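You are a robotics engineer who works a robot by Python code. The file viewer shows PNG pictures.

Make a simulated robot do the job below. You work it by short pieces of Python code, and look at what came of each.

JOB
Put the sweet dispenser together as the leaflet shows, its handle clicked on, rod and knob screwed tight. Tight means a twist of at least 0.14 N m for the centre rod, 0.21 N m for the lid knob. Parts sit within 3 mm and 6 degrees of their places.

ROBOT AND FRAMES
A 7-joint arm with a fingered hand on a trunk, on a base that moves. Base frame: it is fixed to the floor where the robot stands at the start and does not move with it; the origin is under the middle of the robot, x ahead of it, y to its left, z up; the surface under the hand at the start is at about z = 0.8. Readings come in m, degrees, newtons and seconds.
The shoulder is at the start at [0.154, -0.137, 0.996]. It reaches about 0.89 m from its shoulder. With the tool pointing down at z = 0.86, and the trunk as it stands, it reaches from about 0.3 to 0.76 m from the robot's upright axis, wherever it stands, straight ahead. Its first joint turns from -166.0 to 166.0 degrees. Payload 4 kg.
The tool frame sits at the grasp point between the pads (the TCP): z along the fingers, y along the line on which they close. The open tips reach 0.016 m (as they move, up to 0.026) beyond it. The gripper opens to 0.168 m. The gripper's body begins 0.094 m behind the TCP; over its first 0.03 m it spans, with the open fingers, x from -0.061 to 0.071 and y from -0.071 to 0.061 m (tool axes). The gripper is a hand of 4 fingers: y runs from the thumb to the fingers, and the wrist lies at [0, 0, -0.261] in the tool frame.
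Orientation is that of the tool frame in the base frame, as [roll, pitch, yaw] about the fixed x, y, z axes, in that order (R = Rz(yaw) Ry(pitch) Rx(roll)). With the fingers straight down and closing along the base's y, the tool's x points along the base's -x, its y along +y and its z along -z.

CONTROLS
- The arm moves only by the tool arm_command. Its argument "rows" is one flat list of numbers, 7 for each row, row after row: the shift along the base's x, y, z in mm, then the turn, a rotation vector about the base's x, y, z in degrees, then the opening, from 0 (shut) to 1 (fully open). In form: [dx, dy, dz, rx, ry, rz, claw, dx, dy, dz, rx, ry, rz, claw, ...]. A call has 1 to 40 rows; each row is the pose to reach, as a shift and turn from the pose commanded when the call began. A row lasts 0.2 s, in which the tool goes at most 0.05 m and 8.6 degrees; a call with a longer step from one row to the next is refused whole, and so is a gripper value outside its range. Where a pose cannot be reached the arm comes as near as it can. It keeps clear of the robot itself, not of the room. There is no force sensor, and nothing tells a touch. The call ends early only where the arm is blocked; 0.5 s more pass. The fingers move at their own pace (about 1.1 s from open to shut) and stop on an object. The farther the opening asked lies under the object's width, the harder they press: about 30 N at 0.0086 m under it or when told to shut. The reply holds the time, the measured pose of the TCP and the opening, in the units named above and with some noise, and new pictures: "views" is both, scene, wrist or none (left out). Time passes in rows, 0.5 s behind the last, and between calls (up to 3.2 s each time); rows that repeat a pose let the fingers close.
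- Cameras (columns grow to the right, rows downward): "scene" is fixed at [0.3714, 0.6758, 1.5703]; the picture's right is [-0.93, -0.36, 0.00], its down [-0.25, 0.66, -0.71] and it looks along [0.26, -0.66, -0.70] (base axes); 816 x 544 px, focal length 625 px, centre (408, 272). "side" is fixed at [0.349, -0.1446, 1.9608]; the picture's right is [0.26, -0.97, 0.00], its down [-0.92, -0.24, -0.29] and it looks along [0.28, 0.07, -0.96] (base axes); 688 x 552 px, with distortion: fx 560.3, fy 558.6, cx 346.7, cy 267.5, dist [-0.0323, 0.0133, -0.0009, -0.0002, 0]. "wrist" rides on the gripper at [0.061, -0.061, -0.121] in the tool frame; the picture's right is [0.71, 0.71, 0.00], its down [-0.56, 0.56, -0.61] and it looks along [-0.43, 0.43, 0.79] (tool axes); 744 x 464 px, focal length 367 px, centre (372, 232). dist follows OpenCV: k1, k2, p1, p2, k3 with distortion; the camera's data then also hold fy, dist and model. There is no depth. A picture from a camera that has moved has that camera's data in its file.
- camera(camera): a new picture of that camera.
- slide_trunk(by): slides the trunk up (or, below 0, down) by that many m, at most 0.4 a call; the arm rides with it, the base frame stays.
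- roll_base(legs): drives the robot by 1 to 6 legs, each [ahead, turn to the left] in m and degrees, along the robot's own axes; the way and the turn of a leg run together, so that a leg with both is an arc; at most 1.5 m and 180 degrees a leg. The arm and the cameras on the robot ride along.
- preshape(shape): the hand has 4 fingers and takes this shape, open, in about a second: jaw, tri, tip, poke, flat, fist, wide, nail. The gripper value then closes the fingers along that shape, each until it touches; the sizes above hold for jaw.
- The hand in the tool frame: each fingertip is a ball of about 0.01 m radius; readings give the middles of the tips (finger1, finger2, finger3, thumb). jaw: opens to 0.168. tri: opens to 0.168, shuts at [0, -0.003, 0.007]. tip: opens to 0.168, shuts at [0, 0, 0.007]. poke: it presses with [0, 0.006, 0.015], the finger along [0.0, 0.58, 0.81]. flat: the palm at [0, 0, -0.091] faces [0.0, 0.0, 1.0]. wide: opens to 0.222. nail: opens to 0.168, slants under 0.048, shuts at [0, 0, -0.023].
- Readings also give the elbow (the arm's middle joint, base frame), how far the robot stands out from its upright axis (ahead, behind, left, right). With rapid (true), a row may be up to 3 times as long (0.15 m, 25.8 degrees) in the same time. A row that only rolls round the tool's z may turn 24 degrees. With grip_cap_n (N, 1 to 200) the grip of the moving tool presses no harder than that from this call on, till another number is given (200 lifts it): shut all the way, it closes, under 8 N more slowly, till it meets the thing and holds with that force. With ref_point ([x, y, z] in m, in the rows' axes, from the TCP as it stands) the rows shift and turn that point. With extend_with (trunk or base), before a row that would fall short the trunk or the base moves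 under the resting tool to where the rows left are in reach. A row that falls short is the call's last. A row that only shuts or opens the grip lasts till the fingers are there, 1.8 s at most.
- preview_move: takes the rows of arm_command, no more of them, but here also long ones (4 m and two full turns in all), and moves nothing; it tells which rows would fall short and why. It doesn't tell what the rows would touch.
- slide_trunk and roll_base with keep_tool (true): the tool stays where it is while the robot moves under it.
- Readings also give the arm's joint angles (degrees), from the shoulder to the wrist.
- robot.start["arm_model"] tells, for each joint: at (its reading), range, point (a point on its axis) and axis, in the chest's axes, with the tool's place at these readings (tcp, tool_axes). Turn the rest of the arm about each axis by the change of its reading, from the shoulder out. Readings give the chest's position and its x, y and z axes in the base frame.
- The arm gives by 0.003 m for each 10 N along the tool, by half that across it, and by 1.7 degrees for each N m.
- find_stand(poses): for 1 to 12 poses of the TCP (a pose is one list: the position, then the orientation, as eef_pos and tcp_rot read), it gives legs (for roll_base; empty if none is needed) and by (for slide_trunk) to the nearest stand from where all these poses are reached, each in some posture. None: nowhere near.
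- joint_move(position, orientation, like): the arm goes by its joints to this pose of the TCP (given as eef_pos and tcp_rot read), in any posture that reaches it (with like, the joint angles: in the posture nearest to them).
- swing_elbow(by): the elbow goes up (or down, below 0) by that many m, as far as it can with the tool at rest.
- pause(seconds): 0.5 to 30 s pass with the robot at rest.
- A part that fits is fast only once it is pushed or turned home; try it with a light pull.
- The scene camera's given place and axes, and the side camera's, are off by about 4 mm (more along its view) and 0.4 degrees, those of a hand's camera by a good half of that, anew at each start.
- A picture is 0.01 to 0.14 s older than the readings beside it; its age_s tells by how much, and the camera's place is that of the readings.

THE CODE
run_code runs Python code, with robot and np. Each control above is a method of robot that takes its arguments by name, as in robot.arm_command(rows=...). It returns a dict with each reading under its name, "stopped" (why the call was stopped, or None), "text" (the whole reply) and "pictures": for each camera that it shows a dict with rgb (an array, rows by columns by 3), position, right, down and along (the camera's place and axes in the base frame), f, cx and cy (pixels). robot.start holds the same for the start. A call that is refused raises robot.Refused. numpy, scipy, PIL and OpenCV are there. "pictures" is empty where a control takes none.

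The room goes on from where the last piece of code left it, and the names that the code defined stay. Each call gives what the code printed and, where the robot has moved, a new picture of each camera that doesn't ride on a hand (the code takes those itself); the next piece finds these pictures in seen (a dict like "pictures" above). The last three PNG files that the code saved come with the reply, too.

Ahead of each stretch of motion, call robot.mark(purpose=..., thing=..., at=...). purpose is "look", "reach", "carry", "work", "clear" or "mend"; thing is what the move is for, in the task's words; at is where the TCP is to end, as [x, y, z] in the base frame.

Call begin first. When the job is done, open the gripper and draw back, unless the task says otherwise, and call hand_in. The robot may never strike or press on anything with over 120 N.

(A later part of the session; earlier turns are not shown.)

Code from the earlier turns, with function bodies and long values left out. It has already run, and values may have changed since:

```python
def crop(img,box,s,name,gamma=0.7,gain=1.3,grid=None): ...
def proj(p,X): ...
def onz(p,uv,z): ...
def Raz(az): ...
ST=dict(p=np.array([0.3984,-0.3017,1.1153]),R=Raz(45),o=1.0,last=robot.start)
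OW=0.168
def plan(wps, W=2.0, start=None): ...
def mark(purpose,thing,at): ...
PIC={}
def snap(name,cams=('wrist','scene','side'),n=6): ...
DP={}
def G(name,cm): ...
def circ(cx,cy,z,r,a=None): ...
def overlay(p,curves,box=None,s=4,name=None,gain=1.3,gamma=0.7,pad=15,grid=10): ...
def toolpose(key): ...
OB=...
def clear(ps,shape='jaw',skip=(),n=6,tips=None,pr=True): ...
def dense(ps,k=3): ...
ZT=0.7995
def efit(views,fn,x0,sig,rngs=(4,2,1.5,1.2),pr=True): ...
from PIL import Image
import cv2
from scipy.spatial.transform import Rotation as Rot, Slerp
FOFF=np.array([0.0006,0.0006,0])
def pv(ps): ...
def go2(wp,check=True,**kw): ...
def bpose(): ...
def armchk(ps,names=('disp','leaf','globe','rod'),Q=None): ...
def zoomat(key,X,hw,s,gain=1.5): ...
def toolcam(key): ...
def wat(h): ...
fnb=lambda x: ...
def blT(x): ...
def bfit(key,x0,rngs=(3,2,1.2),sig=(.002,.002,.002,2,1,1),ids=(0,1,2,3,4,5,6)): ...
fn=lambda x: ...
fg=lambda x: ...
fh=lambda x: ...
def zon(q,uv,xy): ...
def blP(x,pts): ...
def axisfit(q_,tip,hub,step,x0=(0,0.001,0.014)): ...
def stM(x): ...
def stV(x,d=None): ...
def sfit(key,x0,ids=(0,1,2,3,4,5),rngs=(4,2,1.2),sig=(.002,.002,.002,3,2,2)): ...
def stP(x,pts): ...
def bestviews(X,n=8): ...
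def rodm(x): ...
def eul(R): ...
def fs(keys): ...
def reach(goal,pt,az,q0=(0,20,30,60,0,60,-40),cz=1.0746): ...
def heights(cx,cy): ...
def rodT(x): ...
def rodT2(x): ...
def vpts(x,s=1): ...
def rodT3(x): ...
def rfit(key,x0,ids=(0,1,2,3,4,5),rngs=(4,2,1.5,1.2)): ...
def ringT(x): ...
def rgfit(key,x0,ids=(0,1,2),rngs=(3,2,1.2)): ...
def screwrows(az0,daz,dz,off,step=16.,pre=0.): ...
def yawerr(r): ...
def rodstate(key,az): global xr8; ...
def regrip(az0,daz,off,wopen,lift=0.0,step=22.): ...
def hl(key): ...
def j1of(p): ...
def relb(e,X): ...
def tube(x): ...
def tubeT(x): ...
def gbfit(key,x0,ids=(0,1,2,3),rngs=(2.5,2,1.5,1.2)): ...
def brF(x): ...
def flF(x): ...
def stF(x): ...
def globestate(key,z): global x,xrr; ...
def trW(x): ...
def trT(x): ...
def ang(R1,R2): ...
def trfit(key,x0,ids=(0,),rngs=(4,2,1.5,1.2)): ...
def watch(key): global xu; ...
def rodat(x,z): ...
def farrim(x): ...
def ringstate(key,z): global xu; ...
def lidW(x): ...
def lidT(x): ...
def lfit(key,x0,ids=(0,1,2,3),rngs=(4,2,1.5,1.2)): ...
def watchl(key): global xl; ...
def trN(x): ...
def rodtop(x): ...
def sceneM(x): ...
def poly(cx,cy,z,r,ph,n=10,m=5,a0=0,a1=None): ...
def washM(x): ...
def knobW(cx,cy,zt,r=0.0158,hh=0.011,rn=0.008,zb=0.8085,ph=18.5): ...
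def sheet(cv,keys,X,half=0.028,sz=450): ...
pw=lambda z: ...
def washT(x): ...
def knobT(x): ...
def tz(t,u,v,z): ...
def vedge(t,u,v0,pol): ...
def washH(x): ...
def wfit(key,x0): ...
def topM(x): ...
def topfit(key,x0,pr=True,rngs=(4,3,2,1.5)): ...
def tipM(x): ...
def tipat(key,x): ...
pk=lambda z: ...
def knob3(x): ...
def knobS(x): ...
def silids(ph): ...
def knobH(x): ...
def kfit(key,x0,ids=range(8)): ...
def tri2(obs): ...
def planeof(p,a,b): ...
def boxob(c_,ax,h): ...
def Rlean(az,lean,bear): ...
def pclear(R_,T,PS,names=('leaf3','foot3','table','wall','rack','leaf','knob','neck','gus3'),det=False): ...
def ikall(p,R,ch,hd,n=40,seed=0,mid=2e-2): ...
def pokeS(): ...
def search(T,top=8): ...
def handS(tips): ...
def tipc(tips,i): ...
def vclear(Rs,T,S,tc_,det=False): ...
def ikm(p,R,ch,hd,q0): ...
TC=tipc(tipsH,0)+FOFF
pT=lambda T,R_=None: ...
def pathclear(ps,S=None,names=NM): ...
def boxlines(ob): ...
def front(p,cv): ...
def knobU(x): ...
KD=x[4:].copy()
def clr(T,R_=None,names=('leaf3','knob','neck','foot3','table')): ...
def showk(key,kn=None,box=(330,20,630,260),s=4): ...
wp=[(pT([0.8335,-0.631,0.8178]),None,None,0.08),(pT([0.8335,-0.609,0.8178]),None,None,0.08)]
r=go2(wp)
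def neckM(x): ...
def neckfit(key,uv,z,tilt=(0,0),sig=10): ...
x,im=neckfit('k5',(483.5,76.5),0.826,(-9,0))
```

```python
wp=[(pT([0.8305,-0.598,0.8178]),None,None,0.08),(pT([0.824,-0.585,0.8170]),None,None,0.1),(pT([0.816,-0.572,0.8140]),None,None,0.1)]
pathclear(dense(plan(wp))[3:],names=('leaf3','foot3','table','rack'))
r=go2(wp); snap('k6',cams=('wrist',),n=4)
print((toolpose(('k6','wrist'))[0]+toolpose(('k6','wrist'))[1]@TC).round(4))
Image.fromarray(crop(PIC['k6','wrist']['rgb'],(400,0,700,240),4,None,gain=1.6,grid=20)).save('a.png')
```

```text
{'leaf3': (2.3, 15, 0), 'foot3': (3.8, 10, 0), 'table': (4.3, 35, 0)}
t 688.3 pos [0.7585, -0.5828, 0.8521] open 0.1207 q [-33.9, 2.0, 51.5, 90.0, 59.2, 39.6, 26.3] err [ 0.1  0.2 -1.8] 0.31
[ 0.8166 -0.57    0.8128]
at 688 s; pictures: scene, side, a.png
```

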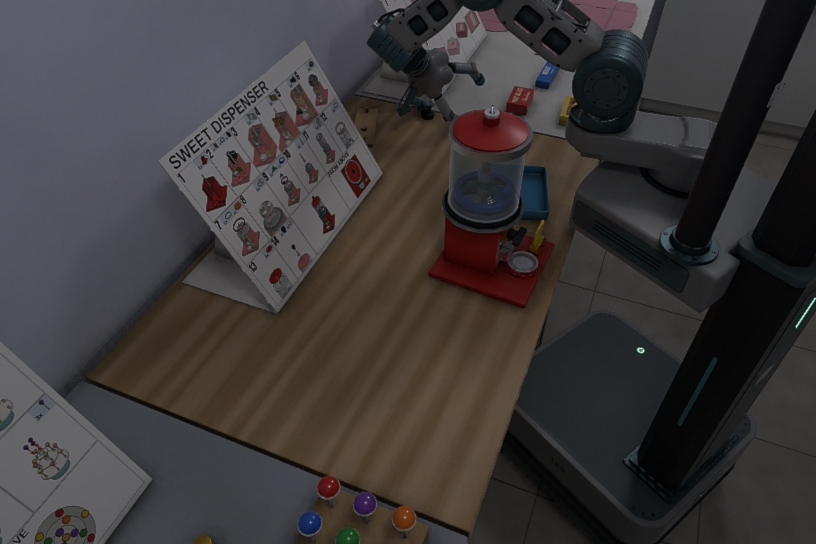

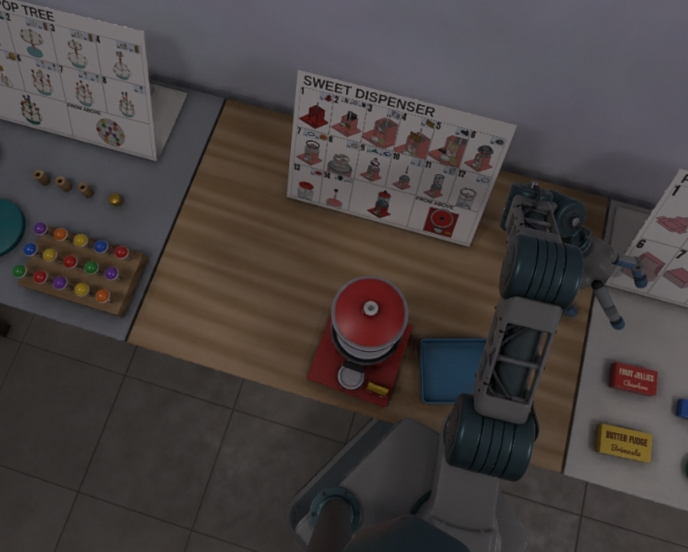

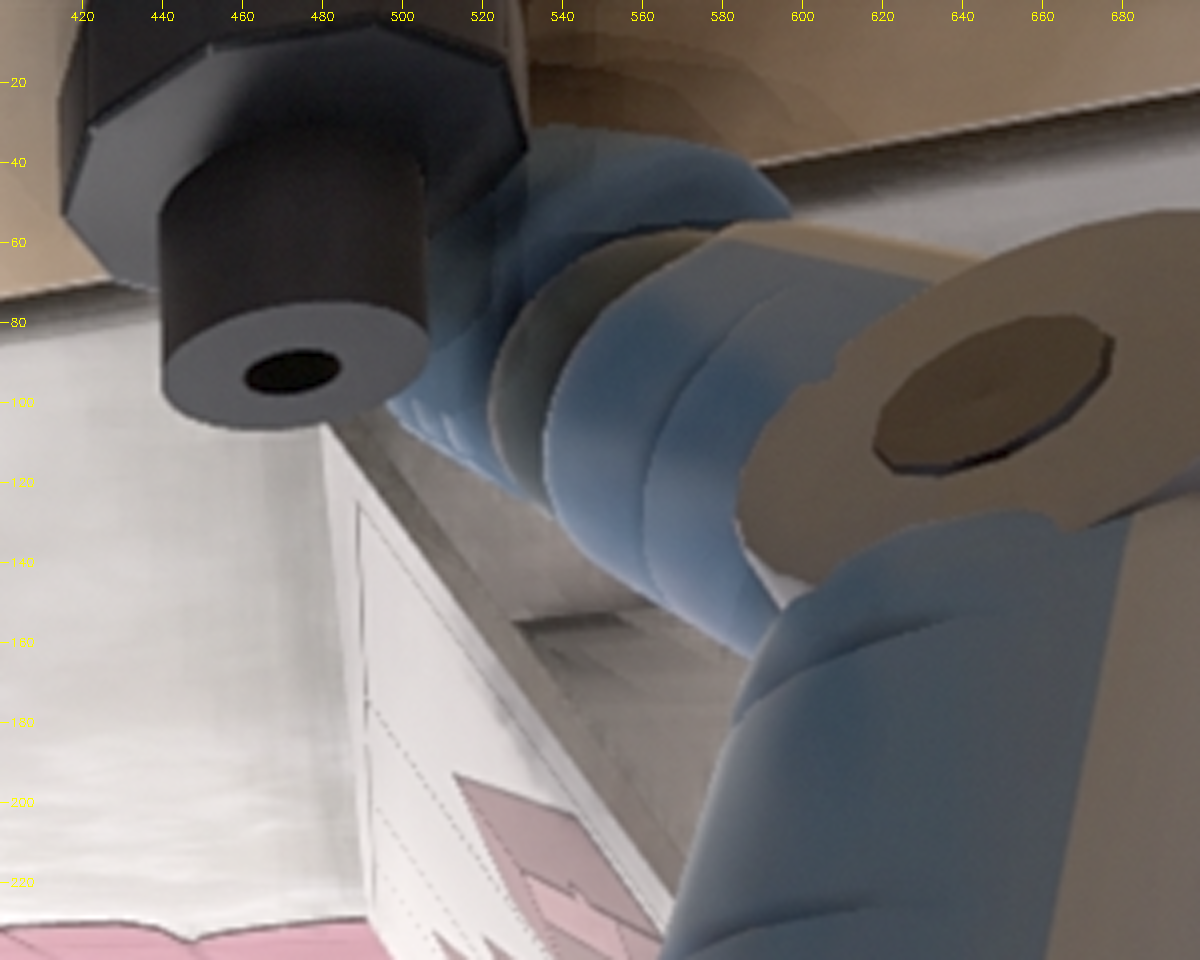

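```python
x,im=neckfit('k6',(472.5,92),0.8245,(0,0),sig=0.5); KN1=np.r_[x[:2],ZT]
OB['knob']=('cyl',KN1[0],KN1[1],ZT,ZT+KD[1],KD[0]); OB['neck']=('cyl',KN1[0],KN1[1],ZT,ZT+KD[3],KD[2])
for az in (-110,-100,-90,-80,0):
    print(az,end=' '); pathclear([(np.r_[KN1[:2],0.828],Raz(az),0.036/OW)],names=('leaf3','foot3','rack','leaf'))
# table's front edge
S0=G('ref12','scene'); D0=G('ref12','side'); Dk=G('k0','side')
Image.fromarray(np.hstack([crop(G('y1','scene')['rgb'],(520,100,640,220),7,None,gain=2,grid=20),crop(G('z5','side')['rgb'],(470,400,590,520),7,None,gain=2,grid=20)])).save('a.png')
print([k for k in PIC if k[1]=='side'][:60])
```

```text
efit med px 0.11 [(0, 29, 0.0), (1, 18, 0.1)]
k6 neck top [ 0.8023 -0.5464  0.8265] tilt [-0.1 -0. ] head base [ 0.8024 -0.5464  0.8019]
-110 {'leaf3': (-3.3, 0, 1), 'foot3': (19.4, 0, 1)}
-100 {'leaf3': (-11.3, 0, 1), 'foot3': (21.6, 0, 1)}
-90 {'leaf3': (-6.2, 0, 1), 'foot3': (24.6, 0, 1)}
-80 {'leaf3': (3.3, 0, 1), 'foot3': (28.2, 0, 1)}
0 {'leaf3': (-5.4, 0, 2), 'foot3': (25.2, 0, 2)}
[('start', 'side'), ('dish', 'side'), ('dish2', 'side'), ('dish4', 'side'), ('dish6', 'side'), ('dish7', 'side'), ('dish8', 'side'), ('leafL', 'side'), ('sign1', 'side'), ('sign4', 'side'), ('leafR', 'side'), ('box3', 'side'), ('ch5', 'side'), ('ch6', 'side'), ('ch9', 'side'), ('g5', 'side'), ('g10', 'side'), ('g0', 'side'), ('g1', 'side'), ('g2', 'side'), ('g3', 'side'), ('g4', 'side'), ('g6', 'side'), ('f0', 'side'), ('f1', 'side'), ('h0', 'side'), ('h1', 'side'), ('h2', 'side'), ('h3', 'side'), ('h4', 'side'), ('h5', 'side'), ('h6', 'side'), ('h7', 'side'), ('h8', 'side'), ('i0', 'side'), ('i1', 'side'), ('i2', 'side'), ('i3', 'side'), ('i4', 'side'), ('j0', 'side'), ('j1', 'side'), ('j2', 'side'), ('j3', 'side'), ('k0', 'side'), ('k1', 'side'),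 ('k4', 'side'), ('ref5', 'side'), ('k6', 'side'), ('k6b', 'side'), ('k7', 'side'), ('k8', 'side'), ('k9', 'side'), ('k10', 'side'), ('k11', 'side'), ('k12', 'side'), ('m1', 'side'), ('m4', 'side'), ('m5', 'side'), ('m7', 'side'), ('m8', 'side')]
at 688 s; pictures: a.png
```

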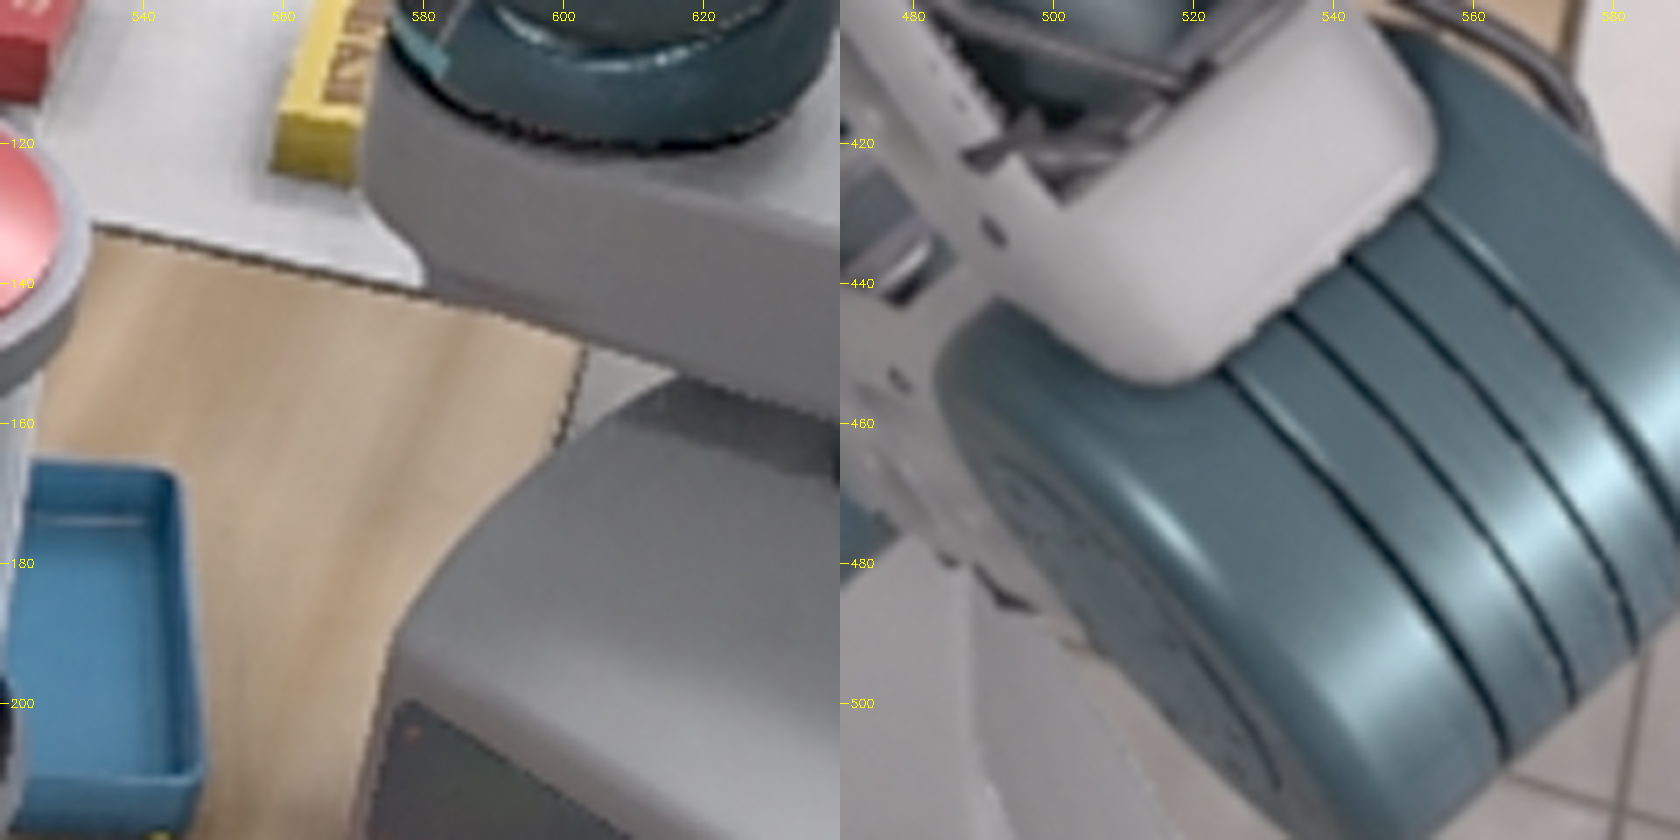

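```python
print([k for k in DP if k[0][0] in 'kxyz'])
def prof(k,u0,u1,v0,v1): return PIC[k,'wrist']['rgb'][v0:v1,u0:u1].astype(float).mean((1,2))
for k in ('z2','z3','z4'):
    print(k,'near',prof(k,364,378,160,192).round(0).astype(int).tolist()); print(k,'far ',prof(k,366,376,238,250).round(0).astype(int).tolist())
    print(k,'L',PIC[k,'wrist']['rgb'][208:212,326:342].astype(float).mean((0,2)).round(0).astype(int).tolist(),'R',PIC[k,'wrist']['rgb'][208:212,402:418].astype(float).mean((0,2)).round(0).astype(int).tolist())
Image.fromarray(np.hstack([crop(PIC[k,'wrist']['rgb'],(320,150,425,260),7,None,gain=3) for k in ('z3','z4')])).save('a.png')
```

```text
[]
z2 near [6, 6, 6, 7, 7, 7, 2, 6, 20, 13, 10, 10, 10, 10, 9, 9, 9, 9, 9, 9, 10, 10, 11, 13, 16, 19, 20, 23, 24, 26, 26, 26]
z2 far  [33, 33, 33, 33, 33, 29, 31, 44, 57, 59, 58, 57]
z2 L [21, 24, 26, 28, 33, 32, 19, 14, 16, 18, 20, 22, 23, 23, 24, 24] R [31, 30, 30, 28, 24, 22, 21, 30, 41, 39, 37, 35, 34, 33, 32, 32]
z3 near [2, 2, 2, 2, 2, 2, 1, 6, 20, 10, 6, 6, 6, 6, 6, 6, 6, 6, 6, 7, 7, 8, 9, 11, 14, 16, 19, 21, 23, 23, 24, 25]
z3 far  [31, 31, 31, 31, 31, 27, 28, 36, 40, 42, 41, 42]
z3 L [6, 5, 5, 5, 4, 11, 28, 19, 10, 10, 13, 16, 19, 20, 20, 20] R [24, 23, 22, 22, 22, 20, 18, 17, 18, 28, 33, 31, 29, 29, 28, 28]
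z4 near [72, 73, 73, 74, 75, 64, 29, 11, 21, 11, 6, 7, 7, 7, 7, 7, 7, 7, 8, 8, 8, 9, 10, 12, 15, 17, 19, 21, 23, 24, 24, 25]
z4 far  [32, 32, 32, 32, 31, 27, 41, 64, 75, 77, 76, 76]
z4 L [47, 47, 45, 44, 42, 43, 36, 19, 10, 11, 13, 16, 19, 21, 20, 21] R [23, 22, 22, 22, 22, 20, 18, 16, 17, 33, 61, 78, 78, 79, 81, 81]
at 688 s; pictures: a.png
```

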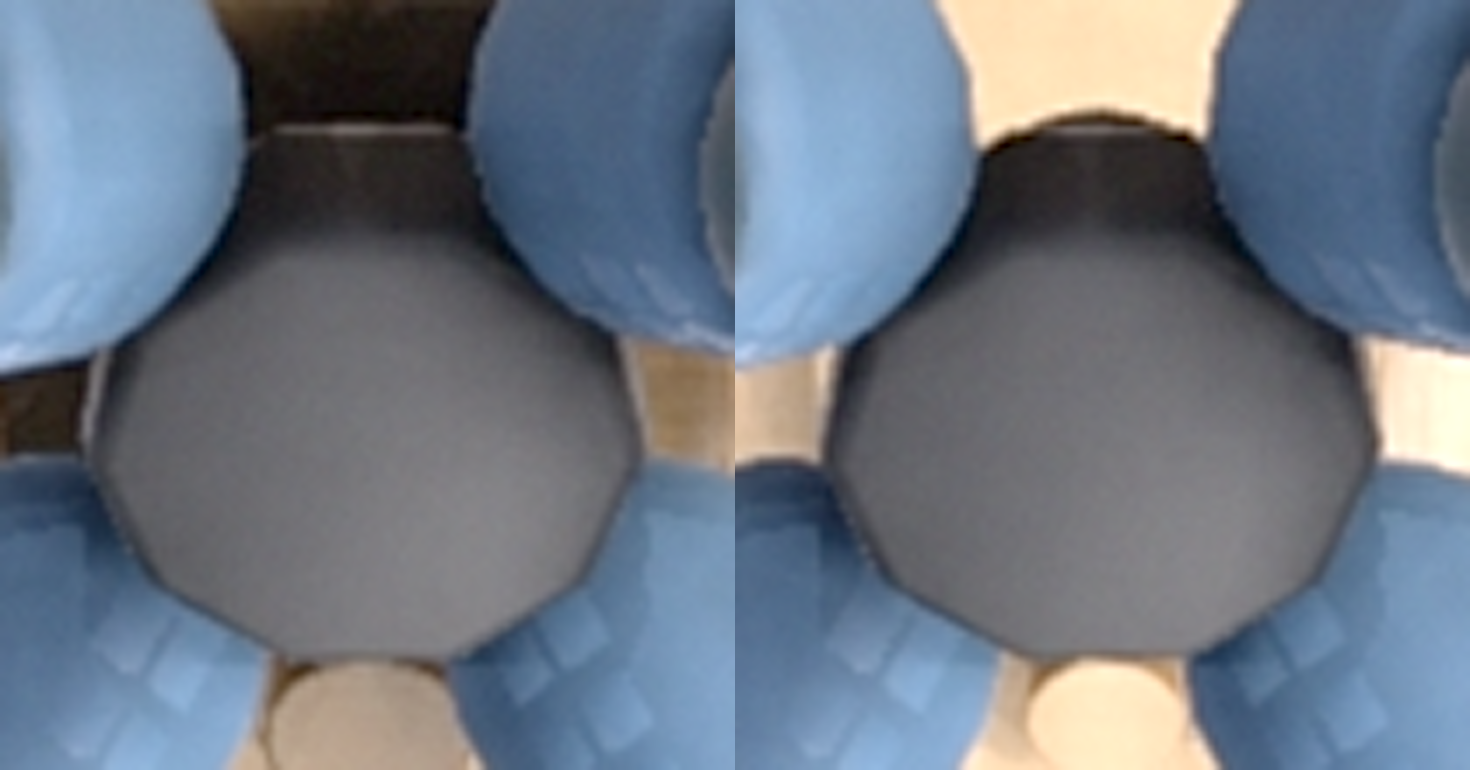

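```python
def edgeM(x,y0,y1): 
    y=np.linspace(y0,y1,25); return [np.c_[x[0]+x[1]*(y+0.5),y,np.full(25,ZT)]]
for key,rg in ((('k5','side'),(-0.555,-0.47)),(('k5','side'),(-0.75,-0.60)),(('k5','side'),(0.0,0.3)),(('y1','scene'),(-0.56,-0.52)),(('y1','scene'),(0.0,0.3))):
    x=efit([(G(*key),[0])],lambda x:edgeM(x,*rg),[0.397,0.0265],[.01,.0001],rngs=(6,4,2,1.5)); print(key,rg,x.round(4))
Image.fromarray(overlay(G('k5','side'),edgeM([0.397,0.0265],-0.8,0.35),box=(440,420,688,530),s=5,gain=2,grid=20)).save('a.png')
Rhz=lambda roll_,b=-1.5,e=0:Rot.from_euler('z',b,degrees=True).as_matrix()@Rot.from_euler('y',e,degrees=True).as_matrix()@np.array([[0,0,1.],[0,-1,0],[1,0,0]])@Rot.from_euler('z',roll_,degrees=True).as_matrix()
b0=bpose(); hdg=np.radians(b0[2])
for back in (0.2,0.25,0.3,0.35,0.4):
    ch_=np.r_[b0[:2]-back*np.array([np.cos(hdg),np.sin(hdg)]),1.0745]; print('back',back,ch_.round(3))
    for nm_,p_,R_,q0 in (('horiz',np.array([0.405,-0.51,0.8115]),Rhz(0),[20,0,60,90,-30,-60,0]),('vert',np.array([0.413,-0.51,0.826]),Raz(0),[0,0,30,90,0,60,0]),('SP',np.array([0.555,-0.129,1.15]),Raz(0),[-50,0,30,60,0,90,0])):
        q,e=ikm(p_,R_,ch_,b0[2],np.array(q0,float)); print('   ',nm_,q.round(0),round(e,1))
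```

```text
efit med px 0.31 [(0, 14, 0.0)]
('k5', 'side') (-0.555, -0.47) [0.3989 0.0265]
efit med px 0.13 [(0, 25, 0.0)]
('k5', 'side') (-0.75, -0.6) [0.3975 0.0265]
efit med px 0.14 [(0, 25, 0.0)]
('k5', 'side') (0.0, 0.3) [0.398  0.0265]
efit med px 0.22 [(0, 25, -0.0)]
('y1', 'scene') (-0.56, -0.52) [0.3981 0.0265]
efit med px 0.15 [(0, 24, -0.0)]
('y1', 'scene') (0.0, 0.3) [0.3963 0.0265]
back 0.2 [ 0.02  -0.224  1.074]
    horiz [ 146. -119.   94.   77.  -84.  -33.   11.] 0.0
    vert [ 60. -77.  27. 115.  -0.  38. -59.] 0.0
    SP [-46.  -0.   4.  77.   0.  98. -30.] 0.0
back 0.25 [-0.022 -0.198  1.074]
    horiz [ 133. -113.   94.   72.  -78.  -38.   18.] 0.0
    vert [ 51. -64.  31. 108.  -0.  41. -63.] 0.0
    SP [-42.  -0.  13.  66.   0. 101. -34.] 0.0
back 0.3 [-0.065 -0.172  1.074]
    horiz [ 121. -105.   94.   67.  -72.  -41.   26.] 0.0
    vert [ 40. -49.  35. 102.  -0.  44. -67.] 0.0
    SP [-39.  -0.  25.  50.   0. 106. -38.] 0.0
back 0.35 [-0.108 -0.146  1.074]
    horiz [109. -97.  95.  62. -66. -43.  33.] 0.0
    vert [ 28. -33.  39.  93.  -0.  47. -71.] 0.0
    SP [-36.  -0.  41.  23.   0. 115. -41.] 4.9
back 0.4 [-0.151 -0.12   1.074]
    horiz [ 96. -86.  95.  57. -61. -43.  39.] 0.0
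    vert [ 17. -17.  46.  81.  -0.  53. -75.] 0.0
    SP [-33.  -0.  46.  15.   0. 112. -43.] 24.5
at 688 s; pictures: a.png
```

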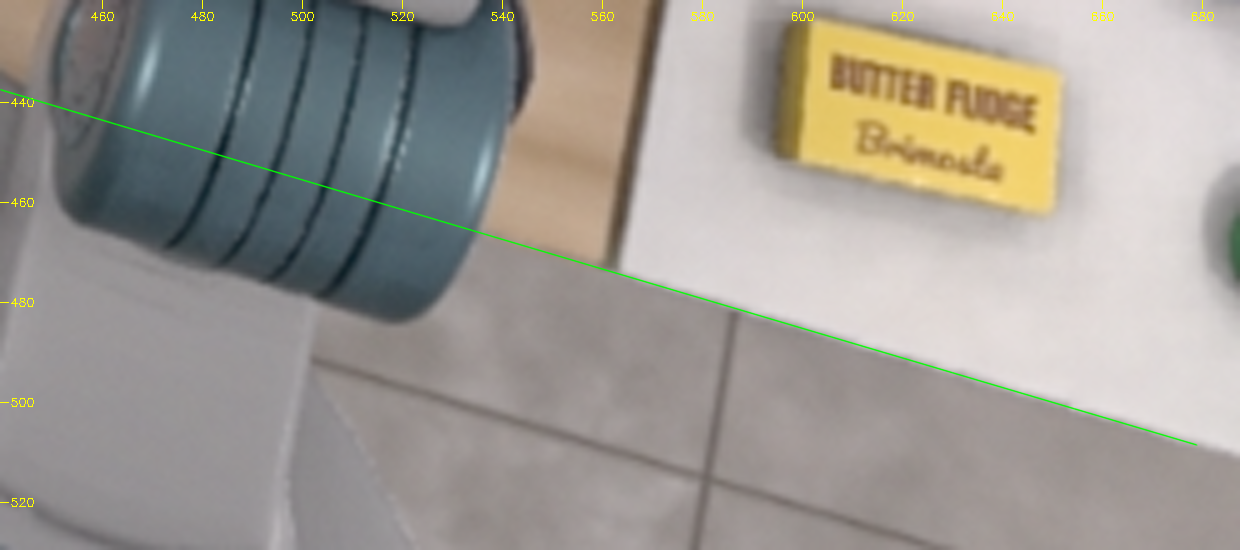

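```python
pts=np.array([[x_,y_,0.0] for x_ in np.arange(-0.7,0.01,0.1) for y_ in np.arange(-0.4,0.41,0.1)])
sc=[]
for k in PIC:
    try:
        p=G(*k); d=(pts-p['position'])@np.array(p['along']); uv=proj(p,pts); H_,W_=p['rgb'].shape[:2]
        m=(d>0.1)&(uv[:,0]>0)&(uv[:,0]<W_)&(uv[:,1]>0)&(uv[:,1]<H_)
        if m.sum()>0 and k[1]=='wrist': sc.append((int(m.sum()),k))
    except Exception: pass
sc.sort(reverse=True); print(sc[:20])
t=[]
for n_,k in sc[:12:2]:
    p=G(*k); im=crop(p['rgb'],(0,0,744,464),0.8,None); d=(pts-p['position'])@np.array(p['along'])
    for uv in proj(p,pts[d>0.1]): cv2.circle(im,(int(uv[0]*.8),int(uv[1]*.8)),2,(0,255,0),-1)
    cv2.putText(im,k[0],(5,360),0,0.8,(0,255,255),2); t.append(im)
while len(t)%3: t.append(np.zeros_like(t[0]))
Image.fromarray(np.vstack([np.hstack(t[i:i+3]) for i in range(0,len(t),3)])).save('a.png')
cams=np.array([PIC[k]['position'] for k in PIC if k[1]=='wrist']); print(cams.min(0))
```

```text
[(72, ('s8', 'wrist')), (72, ('s7', 'wrist')), (72, ('s6', 'wrist')), (72, ('s5', 'wrist')), (72, ('s26', 'wrist')), (72, ('s25', 'wrist')), (72, ('s22', 'wrist')), (72, ('s21', 'wrist')), (72, ('s17', 'wrist')), (72, ('s16', 'wrist')), (72, ('s13', 'wrist')), (72, ('s12', 'wrist')), (72, ('s11', 'wrist')), (72, ('j3', 'wrist')), (72, ('j2', 'wrist')), (72, ('j1', 'wrist')), (72, ('j0', 'wrist')), (71, ('h2', 'wrist')), (61, ('z4', 'wrist')), (58, ('z5', 'wrist'))]
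[ 0.1826 -0.5898  0.07  ]
at 688 s; pictures: a.png
```

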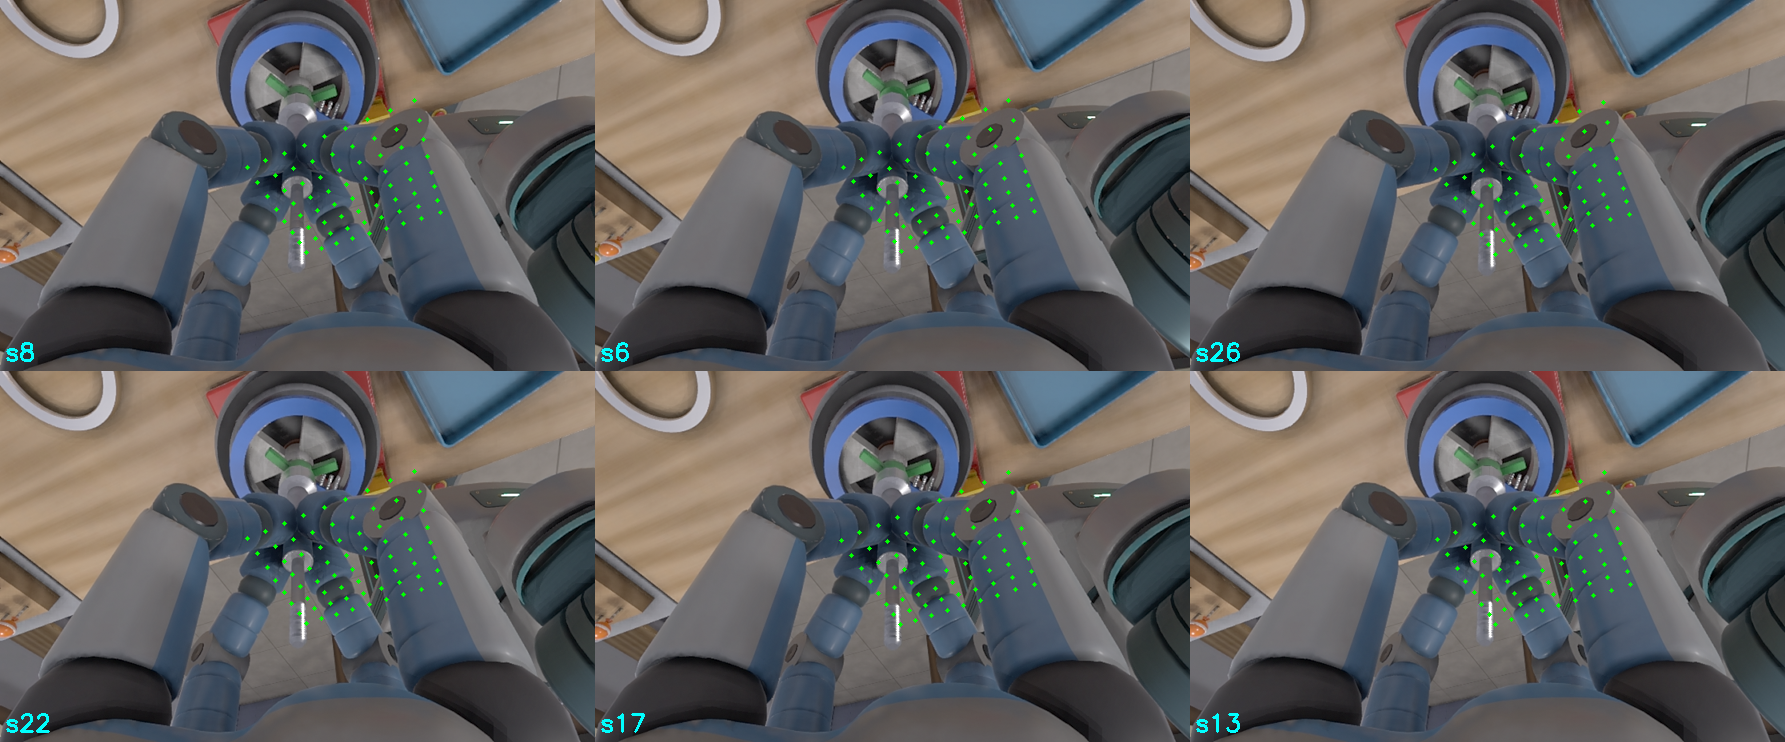

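```python
t=[]
for k in [('j3','wrist'),('j0','wrist'),('h2','wrist'),('z5','wrist'),('s21','wrist'),('s25','wrist')]:
    p=G(*k); im=crop(p['rgb'],(0,0,744,464),0.8,None); d=(pts-p['position'])@np.array(p['along'])
    for uv in proj(p,pts[d>0.1]): cv2.circle(im,(int(uv[0]*.8),int(uv[1]*.8)),2,(0,255,0),-1)
    cv2.putText(im,k[0]+str(np.round(p['position'],2)),(5,360),0,0.7,(0,255,255),2); t.append(im)
Image.fromarray(np.vstack([np.hstack(t[i:i+3]) for i in range(0,len(t),3)])).save('a.png')
p=G('s13','wrist'); Image.fromarray(crop(p['rgb'],(250,230,520,464),4,None,gain=2,grid=20)).save('b.png'); print([onz(p,uv,0).round(2) for uv in [(330,415),(370,402),(420,390),(425,350),(423,320)]])
```

```text
[array([-1.47,  1.12,  0.  ]), array([-1.43,  0.81,  0.  ]), array([-1.43,  0.47,  0.  ]), array([-1.05,  0.3 ,  0.  ]), array([-0.81,  0.23,  0.  ])]
at 688 s; pictures: a.png, b.png
```

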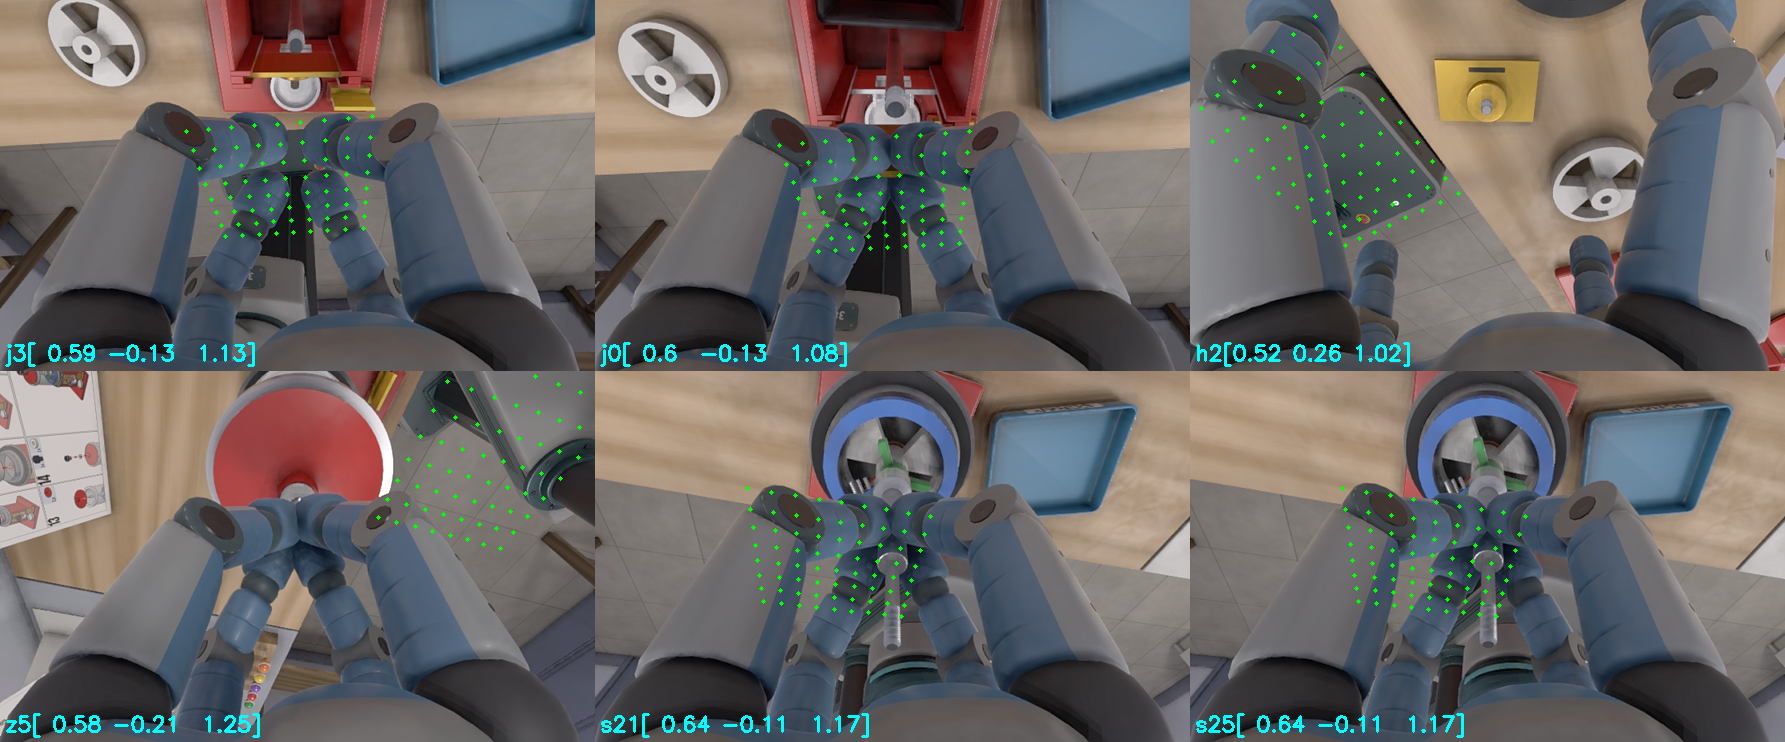

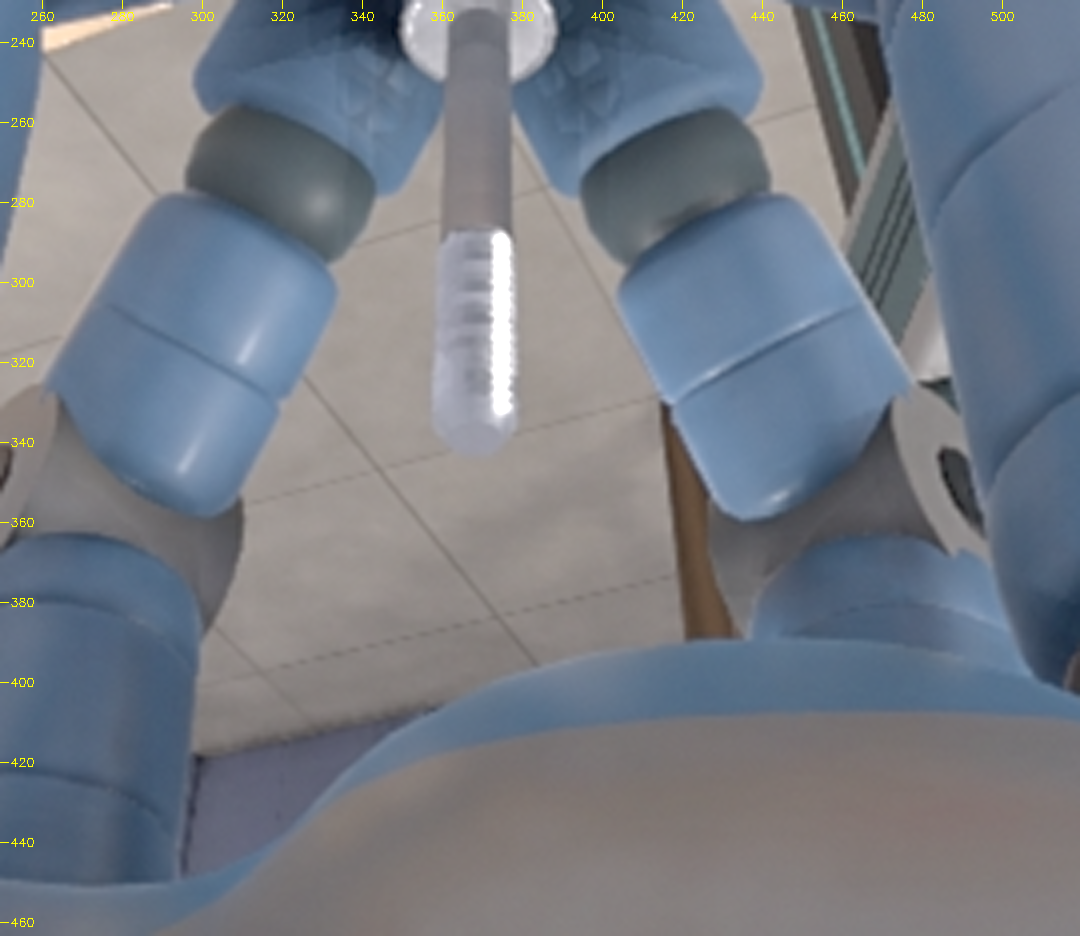

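```python
Tn=ST['p']+ST['R']@TC; u_=np.array([np.cos(np.radians(126)),np.sin(np.radians(126)),0])
r=go2([(pT(Tn+0.036*u_),None,None,0.12)]); snap('K7',cams=('wrist',),n=4)
Image.fromarray(crop(PIC['K7','wrist']['rgb'],(380,0,680,240),4,None,gain=1.6,grid=20)).save('a.png')
KD[2]=0.009; KD[4]=0.0032; KD[3]=0.025
try:
    x,im=neckfit('K7',(472.5,92),0.8245,(0,0),sig=0.5); Image.fromarray(im).save('b.png')
except Exception as e: print(e)
```

```text
t 690.3 pos [0.7384, -0.5558, 0.8536] open 0.1207 q [-37.0, 2.4, 47.4, 98.4, 56.8, 39.1, 32.5] err [ 1.1 -1.9 -0.3] 0.31
efit med px 0.13 [(0, 29, -0.0), (1, 18, 0.1)]
K7 neck top [ 0.7802 -0.5227  0.8258] tilt [0. 0.] head base [ 0.7802 -0.5227  0.8008]
at 690 s; pictures: scene, side, a.png, b.png
```

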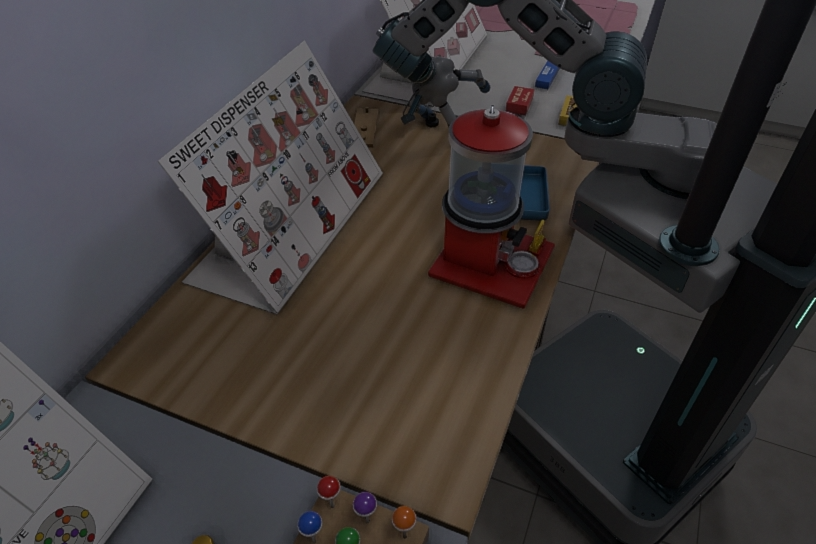

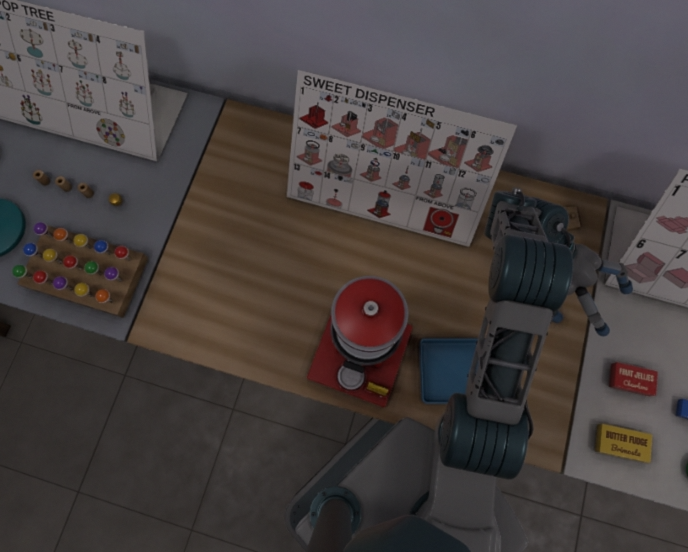

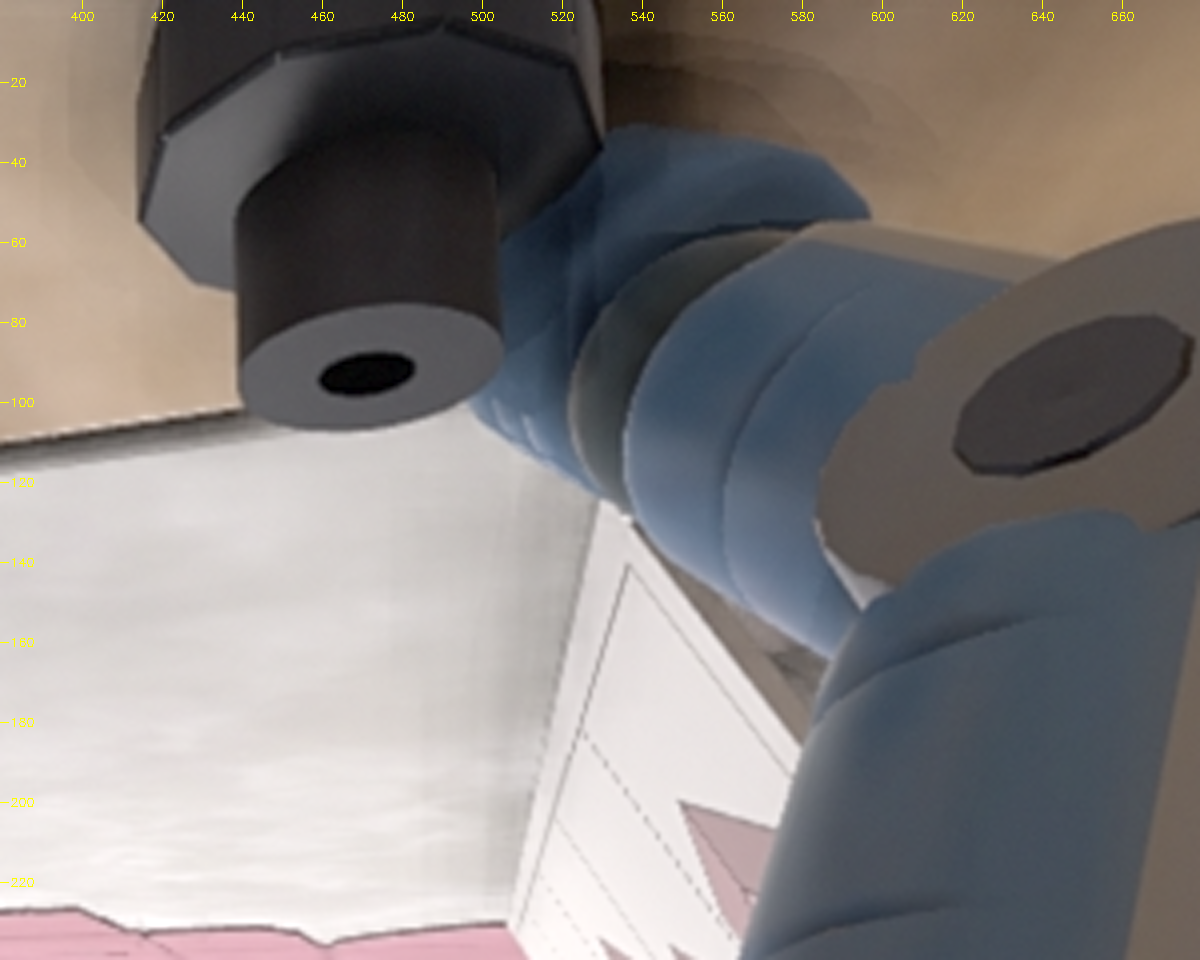

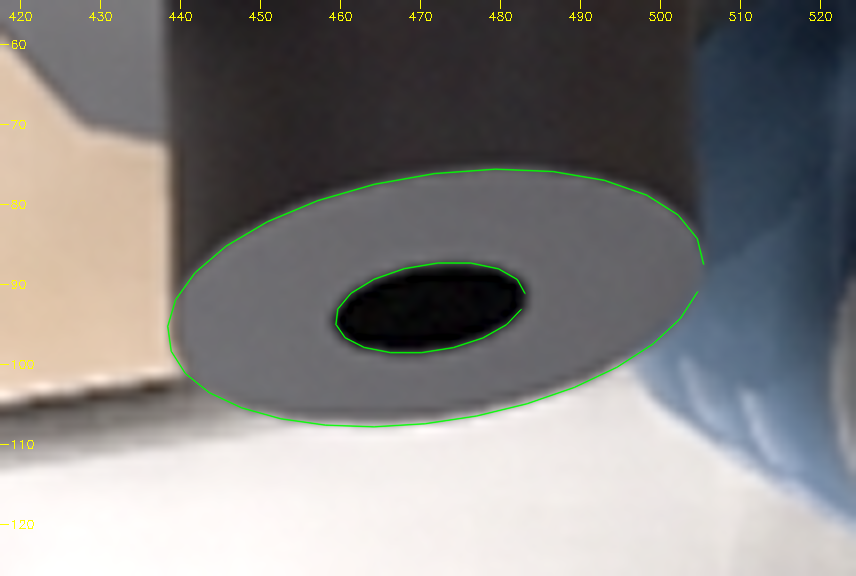

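```python
KN1=np.array([0.7803,-0.5228,ZT]); KD[3]=0.026
OB['knob']=('cyl',KN1[0],KN1[1],ZT,ZT+KD[1],KD[0]); OB['neck']=('cyl',KN1[0],KN1[1],ZT,ZT+KD[3],KD[2])
Tn=ST['p']+ST['R']@TC; Rn=Raz(-85); pn=lambda z:np.r_[KN1[:2],z]-Rn@FOFF
wp=[(pT(Tn+[0.010,-0.006,0.012]),None,None,0.3),(pT(Tn+[0.010,0.0,0.045]),None,0.11,0.5),([0.772,-0.52,0.885],Rlean(-92,15,80),0.06,0.8),(pn(0.86),Rn,0.04,0.5)]
ps=plan(wp); pathclear(dense(ps)[6:]); armchk(ps,names=('disp','leaf','globe','rod','leaf3','wall'))
KE=np.array([0.398+0.0265*(-0.03)+0.018,-0.53]); print(KE)
ps2=plan(wp+[(pn(0.828),None,None,0.9),(pn(0.84),None,None,0.9),(np.r_[KE,0.84],None,None,0.9),(np.r_[KE,0.828],None,None,0.9)]); print(len(ps),len(ps2),pv(ps2)[:300]); armchk(ps2,names=('disp','leaf','globe','rod','leaf3','wall','table','tray')); clear(ps2[len(ps)+3:],skip=('knob','neck'))
```

```text
{'leaf3': (30.0, 29, 1), 'table': (19.6, 0, 0), 'knob': (14.9, 0, 0), 'neck': (11.5, 0, 0)}
arm: {'disp': (169, 11, 3), 'leaf': (212, 11, 15), 'globe': (137, 11, 5), 'rod': (192, 11, 5), 'leaf3': (117, 11, 15), 'wall': (186, 11, 15)} ik err 0.0 margin [127. 124.  71.  42.  24.  67. 140.] end [-22.  11.  29. 103.  -0.  48.  20.]
[ 0.415205 -0.53    ]
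12 22 every row is in reach
fingertips at the last pose, as now bent (base frame): [[0.461, -0.477, 0.82], [0.47, -0.576, 0.82], [0.371, -0.585, 0.82], [0.363, -0.486, 0.82]]
arm: {'disp': (108, 21, 3), 'leaf': (376, 21, 3), 'globe': (75, 21, 5), 'rod': (131, 21, 5), 'leaf3': (406, 21, 15), 'wall': (541, 21, 5), 'table': (95, 21, 3), 'tray': (84, 21, 3)} ik err 0.0 margin [114.  30.  71.   0.  24.  68. 125.] end [-50. 105.   7. 147.  -0.  26. -47.]
clear: table 11.3(r6,f0), apron 35.8(r6,f1), tray 67.4(r3,f0), leaf3 163.2(r0,f1), foot3 169.2(r0,f1), hopper 220.9(r1,f6)
at 690 s; pictures: scene, side
```

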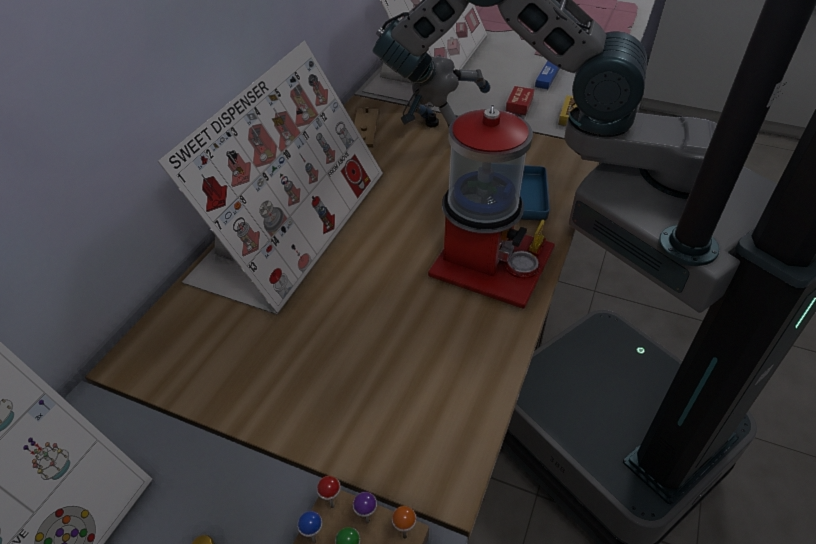

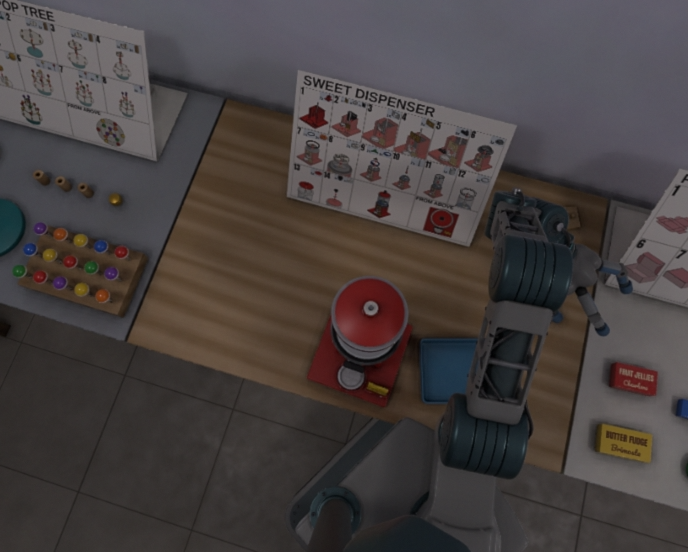

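```python
mark('mend','lid knob',pn(0.828))
r=go2(wp); snap('K8',cams=('wrist',),n=4); tc=toolcam('K8'); Pt,Rt=toolpose(('K8','wrist')); k_=Rt.T@(KN1+[0,0,KD[3]]-Pt)-FOFF; print(k_*1e3)
def neckT(x): return [circ(x[0],x[1],x[2],KD[2],np.arange(0,360,12)),circ(x[0],x[1],x[2],KD[4],np.arange(0,360,20))]
x=efit([(tc,[0,1])],neckT,k_,[.004,.004,.0005],rngs=(6,4,2,1.5)); print(x*1e3)
Image.fromarray(overlay(tc,neckT(x),box=(300,90,440,230),s=6,gain=2,grid=20)).save('a.png')
```

```text
t 693.2 pos [0.7808, -0.523, 0.8594] open 0.0411 q [-24.4, 14.4, 29.6, 102.5, 0.2, 47.8, 18.6] err [ 1.3 -0.1 -0.6] 0.25
[-2.67362852 -0.02029699 34.5164308 ]
efit med px 0.16 [(0, 21, 0.1), (1, 18, -0.2)]
[-0.40734101  0.61419648 34.56615814]
at 693 s; pictures: scene, side, a.png
```

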